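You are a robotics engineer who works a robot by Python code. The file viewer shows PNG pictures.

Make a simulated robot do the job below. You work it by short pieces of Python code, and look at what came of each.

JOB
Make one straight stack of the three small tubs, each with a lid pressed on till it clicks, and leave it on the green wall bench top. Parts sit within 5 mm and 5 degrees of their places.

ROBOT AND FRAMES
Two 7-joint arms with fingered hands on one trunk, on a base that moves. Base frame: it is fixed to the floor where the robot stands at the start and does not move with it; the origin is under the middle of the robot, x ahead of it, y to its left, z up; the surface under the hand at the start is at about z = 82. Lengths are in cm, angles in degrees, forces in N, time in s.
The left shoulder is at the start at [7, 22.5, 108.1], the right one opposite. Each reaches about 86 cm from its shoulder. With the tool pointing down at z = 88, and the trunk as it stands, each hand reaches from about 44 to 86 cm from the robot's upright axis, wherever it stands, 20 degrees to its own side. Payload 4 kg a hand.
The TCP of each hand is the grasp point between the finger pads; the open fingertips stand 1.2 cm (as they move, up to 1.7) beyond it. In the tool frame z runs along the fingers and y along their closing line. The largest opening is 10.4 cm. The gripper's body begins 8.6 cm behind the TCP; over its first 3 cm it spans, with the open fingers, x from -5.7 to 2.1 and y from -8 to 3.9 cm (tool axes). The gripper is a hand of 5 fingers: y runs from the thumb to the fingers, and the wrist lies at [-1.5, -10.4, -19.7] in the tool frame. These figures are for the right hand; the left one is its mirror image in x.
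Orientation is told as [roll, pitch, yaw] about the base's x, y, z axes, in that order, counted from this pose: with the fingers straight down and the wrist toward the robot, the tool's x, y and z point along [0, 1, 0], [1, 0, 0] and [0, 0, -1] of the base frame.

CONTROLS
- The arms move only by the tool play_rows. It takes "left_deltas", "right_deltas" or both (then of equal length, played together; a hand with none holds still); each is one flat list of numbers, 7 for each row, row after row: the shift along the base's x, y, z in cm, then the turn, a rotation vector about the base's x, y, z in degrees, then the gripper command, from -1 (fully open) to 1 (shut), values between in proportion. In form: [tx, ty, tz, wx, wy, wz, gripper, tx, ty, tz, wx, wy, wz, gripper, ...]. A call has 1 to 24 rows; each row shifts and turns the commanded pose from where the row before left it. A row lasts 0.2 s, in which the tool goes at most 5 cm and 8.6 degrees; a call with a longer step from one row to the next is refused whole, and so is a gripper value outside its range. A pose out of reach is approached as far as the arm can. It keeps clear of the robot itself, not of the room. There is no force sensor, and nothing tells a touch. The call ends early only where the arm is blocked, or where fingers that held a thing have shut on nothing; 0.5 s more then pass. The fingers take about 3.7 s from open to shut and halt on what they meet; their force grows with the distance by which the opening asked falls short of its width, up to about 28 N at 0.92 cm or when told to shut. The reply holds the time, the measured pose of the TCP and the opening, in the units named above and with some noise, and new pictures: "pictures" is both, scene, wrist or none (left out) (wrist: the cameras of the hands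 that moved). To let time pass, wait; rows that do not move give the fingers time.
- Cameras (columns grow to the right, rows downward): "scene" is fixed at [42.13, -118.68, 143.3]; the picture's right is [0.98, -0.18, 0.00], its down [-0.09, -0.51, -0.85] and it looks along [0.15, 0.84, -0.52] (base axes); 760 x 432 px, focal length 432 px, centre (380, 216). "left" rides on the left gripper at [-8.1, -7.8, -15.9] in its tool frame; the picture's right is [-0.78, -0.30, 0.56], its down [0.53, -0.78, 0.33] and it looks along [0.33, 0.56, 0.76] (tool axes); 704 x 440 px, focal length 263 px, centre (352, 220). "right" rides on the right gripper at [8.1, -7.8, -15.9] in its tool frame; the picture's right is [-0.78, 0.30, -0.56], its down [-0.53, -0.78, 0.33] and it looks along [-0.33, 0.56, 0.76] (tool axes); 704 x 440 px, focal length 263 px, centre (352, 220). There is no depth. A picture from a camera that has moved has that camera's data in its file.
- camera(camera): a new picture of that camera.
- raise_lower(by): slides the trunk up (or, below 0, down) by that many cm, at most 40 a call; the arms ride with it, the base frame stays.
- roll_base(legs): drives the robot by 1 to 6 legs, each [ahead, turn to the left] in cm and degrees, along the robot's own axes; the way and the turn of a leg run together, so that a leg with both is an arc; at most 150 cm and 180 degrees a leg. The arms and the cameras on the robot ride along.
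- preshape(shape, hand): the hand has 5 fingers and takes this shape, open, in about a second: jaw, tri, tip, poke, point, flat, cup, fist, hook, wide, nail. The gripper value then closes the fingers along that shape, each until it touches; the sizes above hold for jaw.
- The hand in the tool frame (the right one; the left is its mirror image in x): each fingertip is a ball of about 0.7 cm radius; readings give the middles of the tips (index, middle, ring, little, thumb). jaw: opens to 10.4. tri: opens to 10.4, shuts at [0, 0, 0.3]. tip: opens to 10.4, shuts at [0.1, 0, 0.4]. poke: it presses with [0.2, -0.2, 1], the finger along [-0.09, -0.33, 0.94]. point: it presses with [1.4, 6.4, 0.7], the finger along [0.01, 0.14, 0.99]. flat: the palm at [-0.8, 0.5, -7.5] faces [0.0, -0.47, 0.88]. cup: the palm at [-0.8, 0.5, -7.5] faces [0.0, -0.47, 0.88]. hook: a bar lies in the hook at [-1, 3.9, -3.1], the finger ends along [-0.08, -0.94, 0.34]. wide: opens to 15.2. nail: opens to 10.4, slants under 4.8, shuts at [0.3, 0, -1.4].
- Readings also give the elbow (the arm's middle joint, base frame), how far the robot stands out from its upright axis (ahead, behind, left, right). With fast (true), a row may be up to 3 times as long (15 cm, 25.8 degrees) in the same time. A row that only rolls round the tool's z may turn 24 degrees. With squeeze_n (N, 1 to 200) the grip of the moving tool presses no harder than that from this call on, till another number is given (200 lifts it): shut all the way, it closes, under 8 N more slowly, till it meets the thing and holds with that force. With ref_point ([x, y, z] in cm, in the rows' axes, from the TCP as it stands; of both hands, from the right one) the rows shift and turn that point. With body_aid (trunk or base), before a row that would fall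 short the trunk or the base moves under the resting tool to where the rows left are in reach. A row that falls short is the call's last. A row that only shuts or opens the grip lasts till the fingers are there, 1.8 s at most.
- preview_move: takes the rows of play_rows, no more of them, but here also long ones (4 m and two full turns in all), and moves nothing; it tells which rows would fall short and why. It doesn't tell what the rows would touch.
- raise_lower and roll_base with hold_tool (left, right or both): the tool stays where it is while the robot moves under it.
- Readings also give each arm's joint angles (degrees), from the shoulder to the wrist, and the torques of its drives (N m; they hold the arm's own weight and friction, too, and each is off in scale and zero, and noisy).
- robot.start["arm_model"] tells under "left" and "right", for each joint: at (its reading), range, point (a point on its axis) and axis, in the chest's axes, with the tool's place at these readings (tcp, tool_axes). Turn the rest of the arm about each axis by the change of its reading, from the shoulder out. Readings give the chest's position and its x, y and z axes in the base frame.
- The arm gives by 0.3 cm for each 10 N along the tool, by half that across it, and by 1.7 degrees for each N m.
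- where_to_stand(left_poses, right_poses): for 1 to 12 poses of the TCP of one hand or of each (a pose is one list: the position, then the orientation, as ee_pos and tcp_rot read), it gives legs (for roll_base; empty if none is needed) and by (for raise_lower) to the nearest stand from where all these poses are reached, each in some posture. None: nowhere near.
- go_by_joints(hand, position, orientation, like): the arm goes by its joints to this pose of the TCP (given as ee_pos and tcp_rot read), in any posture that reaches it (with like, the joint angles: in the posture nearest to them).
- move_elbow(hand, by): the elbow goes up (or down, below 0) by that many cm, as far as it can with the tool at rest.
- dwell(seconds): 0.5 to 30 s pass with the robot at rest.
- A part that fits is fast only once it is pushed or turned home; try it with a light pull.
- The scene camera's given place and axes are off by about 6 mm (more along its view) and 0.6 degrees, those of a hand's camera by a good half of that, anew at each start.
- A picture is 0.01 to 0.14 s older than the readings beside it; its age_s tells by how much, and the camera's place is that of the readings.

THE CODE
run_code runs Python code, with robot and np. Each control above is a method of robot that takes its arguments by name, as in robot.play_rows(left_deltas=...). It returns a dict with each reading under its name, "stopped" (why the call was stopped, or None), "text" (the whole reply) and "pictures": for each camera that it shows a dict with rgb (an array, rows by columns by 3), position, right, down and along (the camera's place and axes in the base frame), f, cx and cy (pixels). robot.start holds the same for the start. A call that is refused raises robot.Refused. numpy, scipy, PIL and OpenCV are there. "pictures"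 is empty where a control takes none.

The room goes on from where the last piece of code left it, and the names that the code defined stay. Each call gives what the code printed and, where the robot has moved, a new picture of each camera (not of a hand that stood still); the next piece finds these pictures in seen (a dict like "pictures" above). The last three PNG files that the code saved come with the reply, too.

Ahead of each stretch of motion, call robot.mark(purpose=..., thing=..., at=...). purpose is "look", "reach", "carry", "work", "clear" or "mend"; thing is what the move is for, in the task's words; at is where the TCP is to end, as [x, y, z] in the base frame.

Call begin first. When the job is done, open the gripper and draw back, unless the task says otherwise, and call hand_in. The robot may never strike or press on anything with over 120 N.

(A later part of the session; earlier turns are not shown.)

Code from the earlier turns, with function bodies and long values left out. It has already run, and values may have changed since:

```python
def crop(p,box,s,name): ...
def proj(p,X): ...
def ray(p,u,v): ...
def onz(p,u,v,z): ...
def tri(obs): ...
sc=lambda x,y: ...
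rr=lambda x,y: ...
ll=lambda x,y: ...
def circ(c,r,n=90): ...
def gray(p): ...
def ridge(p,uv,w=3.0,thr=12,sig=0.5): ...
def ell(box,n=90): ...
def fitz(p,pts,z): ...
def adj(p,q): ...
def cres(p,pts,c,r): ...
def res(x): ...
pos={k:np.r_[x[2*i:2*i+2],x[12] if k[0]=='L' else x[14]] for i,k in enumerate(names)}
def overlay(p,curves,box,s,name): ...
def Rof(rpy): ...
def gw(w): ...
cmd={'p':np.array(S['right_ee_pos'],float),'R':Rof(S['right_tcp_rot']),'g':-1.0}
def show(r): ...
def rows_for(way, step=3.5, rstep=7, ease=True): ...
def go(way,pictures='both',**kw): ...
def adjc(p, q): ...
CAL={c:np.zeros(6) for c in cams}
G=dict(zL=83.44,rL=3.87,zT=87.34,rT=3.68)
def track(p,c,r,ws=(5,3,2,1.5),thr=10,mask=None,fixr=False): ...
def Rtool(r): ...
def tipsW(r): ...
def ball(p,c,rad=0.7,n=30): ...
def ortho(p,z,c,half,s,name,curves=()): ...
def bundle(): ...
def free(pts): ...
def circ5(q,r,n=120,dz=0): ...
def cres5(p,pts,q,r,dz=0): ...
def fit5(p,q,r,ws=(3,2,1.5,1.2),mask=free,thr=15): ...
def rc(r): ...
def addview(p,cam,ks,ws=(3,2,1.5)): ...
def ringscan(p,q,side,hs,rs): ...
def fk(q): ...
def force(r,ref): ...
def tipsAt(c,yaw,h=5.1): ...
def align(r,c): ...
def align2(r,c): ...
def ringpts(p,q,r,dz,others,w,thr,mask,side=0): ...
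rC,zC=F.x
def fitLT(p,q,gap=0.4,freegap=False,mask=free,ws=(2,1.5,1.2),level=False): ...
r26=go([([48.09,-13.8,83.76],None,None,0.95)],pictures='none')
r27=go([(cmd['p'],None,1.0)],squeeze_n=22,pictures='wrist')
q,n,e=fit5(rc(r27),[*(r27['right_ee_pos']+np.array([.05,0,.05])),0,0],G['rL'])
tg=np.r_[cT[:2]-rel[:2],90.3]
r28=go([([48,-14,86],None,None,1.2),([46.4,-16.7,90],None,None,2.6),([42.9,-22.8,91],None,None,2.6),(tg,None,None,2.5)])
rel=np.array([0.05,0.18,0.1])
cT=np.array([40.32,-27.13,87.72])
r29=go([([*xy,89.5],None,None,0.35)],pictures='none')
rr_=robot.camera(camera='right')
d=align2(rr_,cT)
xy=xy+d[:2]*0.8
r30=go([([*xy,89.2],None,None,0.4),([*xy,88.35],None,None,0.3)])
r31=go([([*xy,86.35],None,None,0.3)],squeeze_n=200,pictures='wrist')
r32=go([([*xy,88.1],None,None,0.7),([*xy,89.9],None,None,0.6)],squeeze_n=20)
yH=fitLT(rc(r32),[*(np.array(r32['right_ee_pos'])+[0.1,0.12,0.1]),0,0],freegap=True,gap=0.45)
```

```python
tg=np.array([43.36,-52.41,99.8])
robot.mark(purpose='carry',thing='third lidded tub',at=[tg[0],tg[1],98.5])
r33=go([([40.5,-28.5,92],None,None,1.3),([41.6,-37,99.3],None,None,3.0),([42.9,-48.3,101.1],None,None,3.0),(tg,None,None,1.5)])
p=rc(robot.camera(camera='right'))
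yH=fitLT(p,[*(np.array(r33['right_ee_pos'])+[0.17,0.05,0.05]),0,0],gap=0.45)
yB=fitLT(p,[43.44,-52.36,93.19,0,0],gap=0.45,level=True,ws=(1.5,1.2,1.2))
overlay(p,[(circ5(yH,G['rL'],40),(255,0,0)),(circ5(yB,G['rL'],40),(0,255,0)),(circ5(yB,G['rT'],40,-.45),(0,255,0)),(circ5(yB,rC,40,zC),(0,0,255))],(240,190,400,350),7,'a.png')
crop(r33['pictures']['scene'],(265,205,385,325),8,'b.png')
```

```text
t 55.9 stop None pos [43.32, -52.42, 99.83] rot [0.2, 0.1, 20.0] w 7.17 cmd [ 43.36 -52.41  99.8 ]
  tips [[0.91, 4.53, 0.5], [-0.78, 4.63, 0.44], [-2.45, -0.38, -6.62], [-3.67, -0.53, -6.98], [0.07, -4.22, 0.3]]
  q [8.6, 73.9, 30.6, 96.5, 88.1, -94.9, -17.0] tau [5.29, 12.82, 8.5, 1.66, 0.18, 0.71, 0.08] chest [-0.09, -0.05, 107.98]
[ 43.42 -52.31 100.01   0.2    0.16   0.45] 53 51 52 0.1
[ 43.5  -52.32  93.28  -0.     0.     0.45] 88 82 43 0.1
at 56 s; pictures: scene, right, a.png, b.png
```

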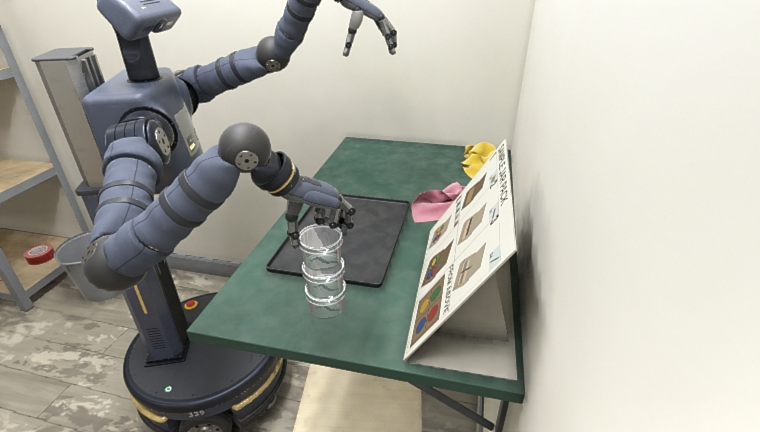

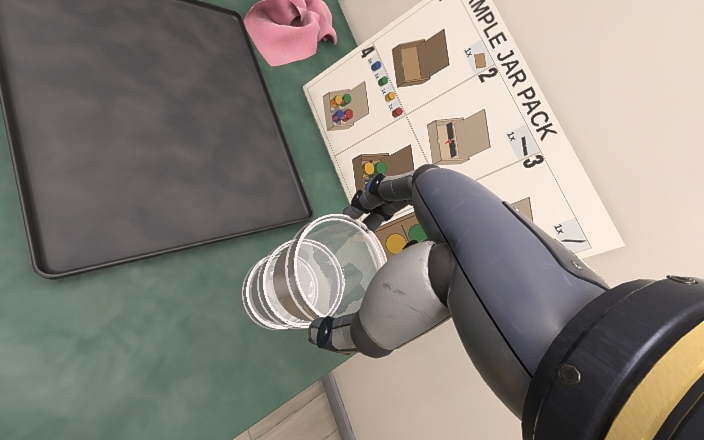

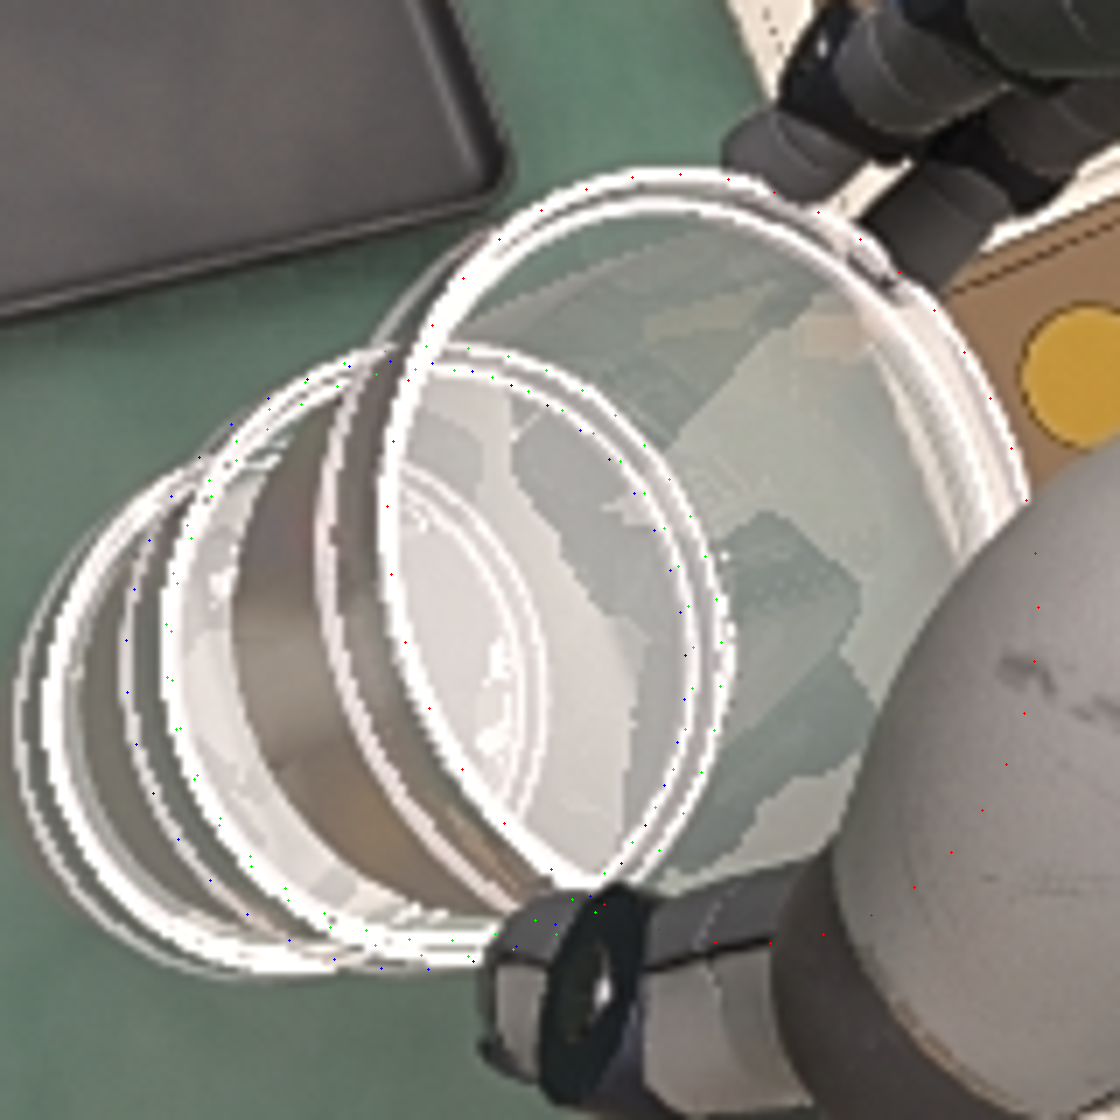

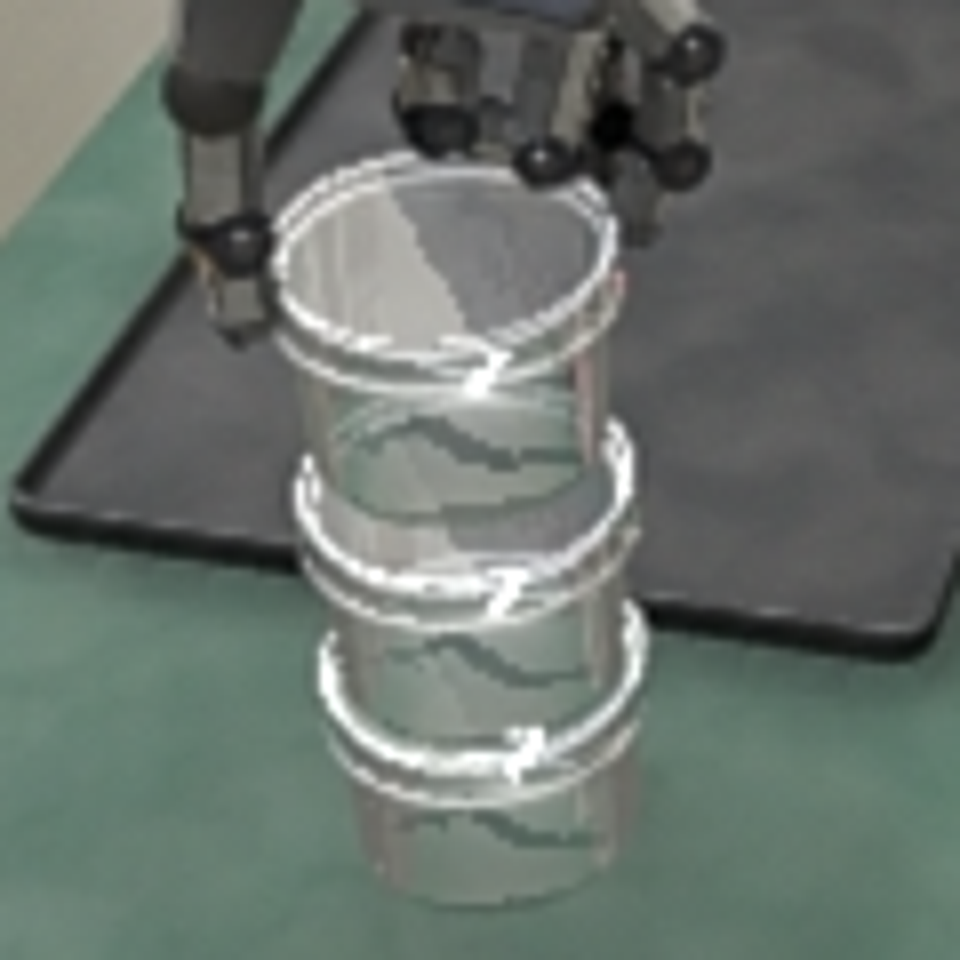

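```python
xy=cmd['p'][:2]+[0.04,-0.01]
r34=go([([*xy,98.25],None,None,0.28)]);print('F',force(r34,r33))
p=rc(robot.camera(camera='right'))
yH=fitLT(p,[*(np.array(r34['right_ee_pos'])+[0.12,0.08,0.15]),0,0],gap=0.45)
yB=fitLT(p,[*(yH[:3]-[0,0,5.41]),0,0],gap=0.45,level=True,ws=(1.5,1.2,1.2))
crop(r34['pictures']['scene'],(265,205,385,325),8,'b.png')
```

```text
t 57.5 stop None pos [43.43, -52.28, 98.38] rot [0.0, -0.1, 19.9] w 7.16 cmd [ 43.4  -52.42  98.25]
  tips [[0.91, 4.53, 0.5], [-0.78, 4.63, 0.44], [-2.45, -0.38, -6.62], [-3.67, -0.53, -6.98], [0.07, -4.22, 0.3]]
  q [7.2, 71.5, 31.8, 97.5, 86.2, -94.7, -17.6] tau [4.69, 12.33, 6.04, 1.1, 0.24, 0.31, -0.04] chest [-0.11, -0.03, 107.98]
F [ 0.2  1.  -4.6]
[ 43.44 -52.31  98.49  -0.2   -0.1    0.45] 52 65 50 0.1
[ 43.45 -52.35  93.1   -0.    -0.     0.45] 86 79 44 0.1
at 57 s; pictures: scene, right, b.png
```

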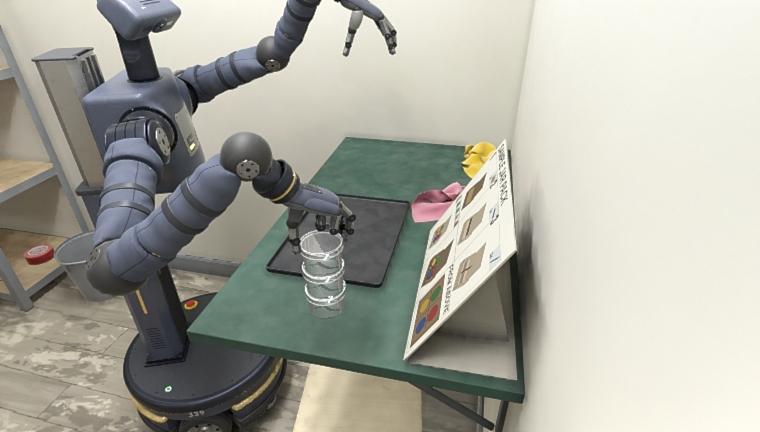

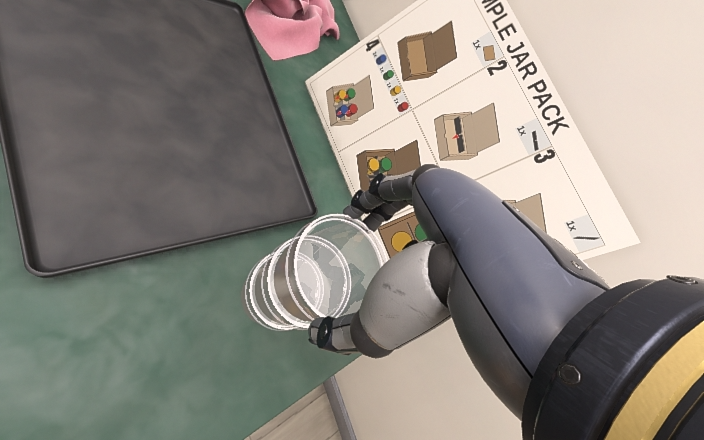

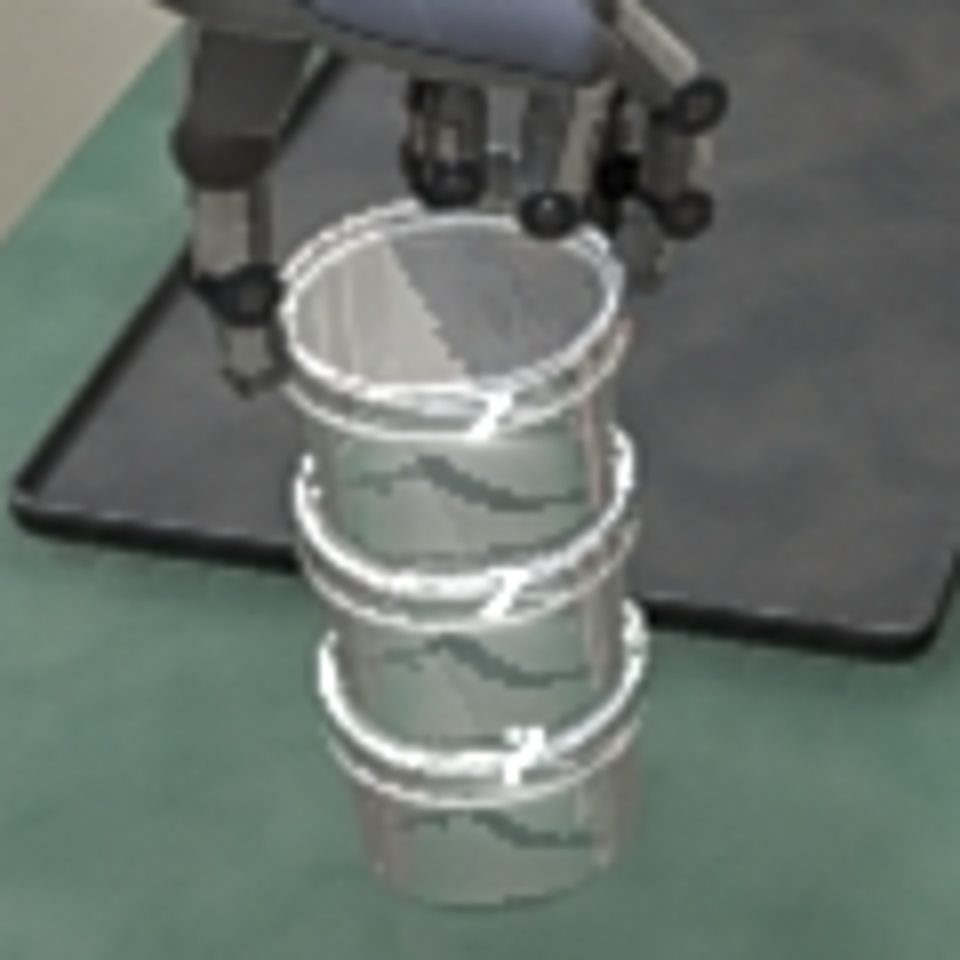

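```python
robot.mark(purpose='clear',thing='stack of tubs',at=[39,-50.5,110])
r35=go([(cmd['p'],None,gw(9.4)),([*xy,102],None,-1.0,1.3),([39,-50.5,110],None,None,2.5)])
p=rc(robot.camera(camera='right'))
Y=[fitLT(p,[43.43,-52.35,z,0,0],gap=0.45,level=lv,ws=(2,1.5,1.2,1.2)) for z,lv in ((98.58,False),(93.18,True),(87.78,True))]
overlay(p,[(circ5(y,G['rL'],40),(255,0,0)) for y in Y],(240,190,380,330),7,'a.png')
ps=adjc(r35['pictures']['scene'],CAL['scene'])
overlay(ps,[(circ([43.43,-52.35,z],G['rL'],40),(255,0,0)) for z in (98.58,93.18,87.78)],(265,205,385,325),8,'b.png')
```

```text
t 60.4 stop None pos [38.86, -50.36, 110.12] rot [0.0, 0.0, 19.9] w 10.4 cmd [ 39.  -50.5 110. ]
  tips [[0.91, 5.86, 0.29], [-0.99, 5.91, 0.32], [-2.58, -0.69, -5.52], [-3.63, -0.92, -6.13], [0.03, -6.0, 0.2]]
  q [16.1, 84.2, 32.9, 96.7, 98.3, -103.1, -9.6] tau [3.95, 12.41, 7.11, 0.3, 0.26, 0.71, 0.02] chest [-0.09, -0.04, 107.98]
[ 43.44 -52.48  98.66   0.13   0.28   0.45] 83 91 52 0.1
[ 43.53 -52.51  93.05   0.    -0.     0.45] 6 42 44 0.1
[ 36.19 -50.18 102.93  -0.    -0.     0.45] 0 1 0 0.0
at 60 s; pictures: scene, right, a.png, b.png
```

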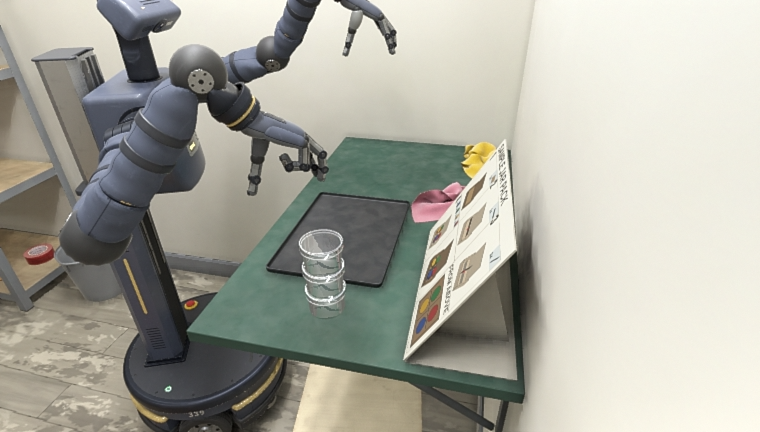

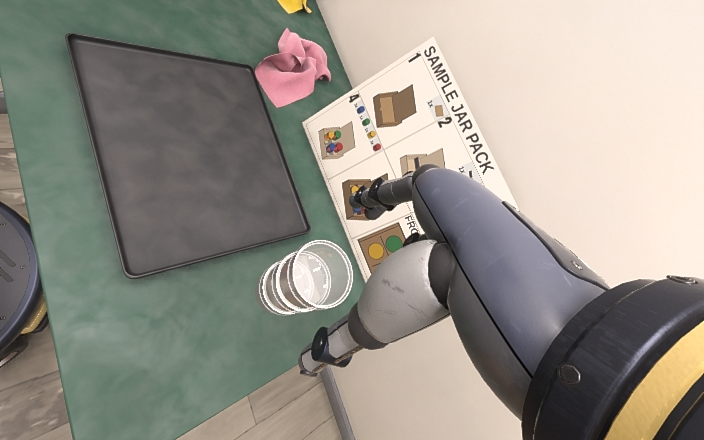

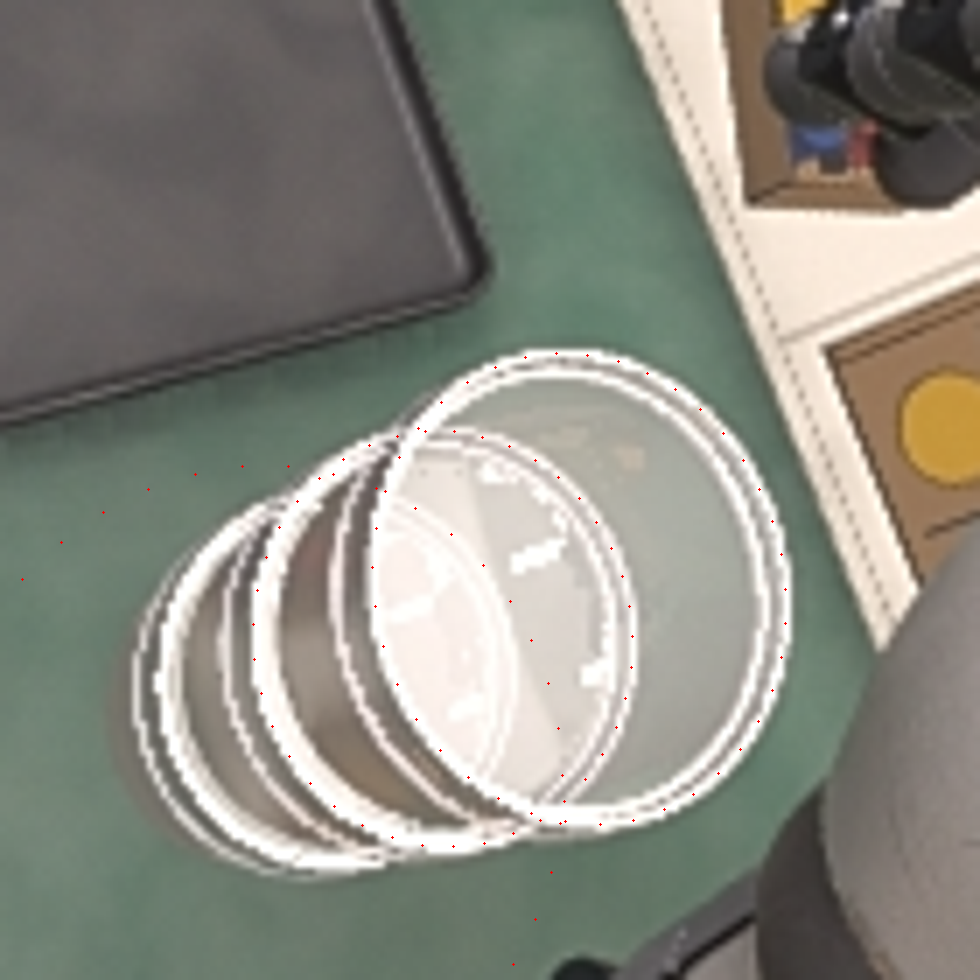

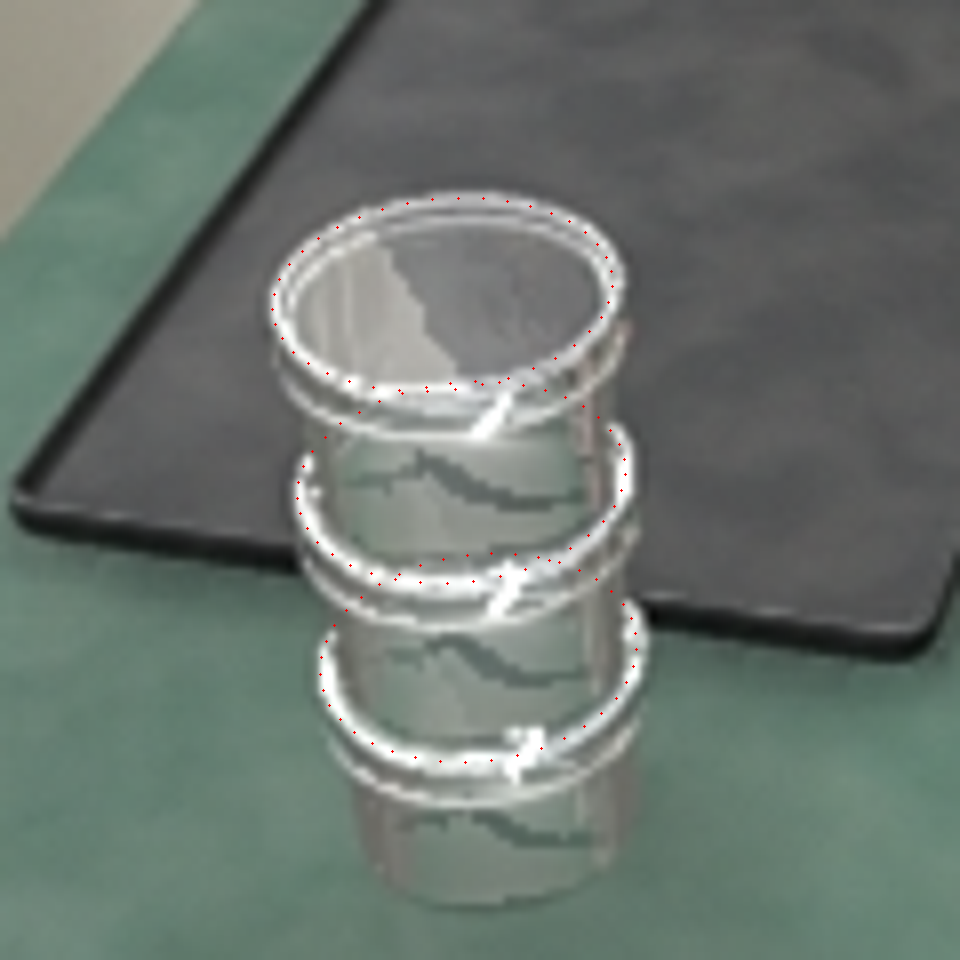

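Request:
hand_in()

```text
Handed in.
```

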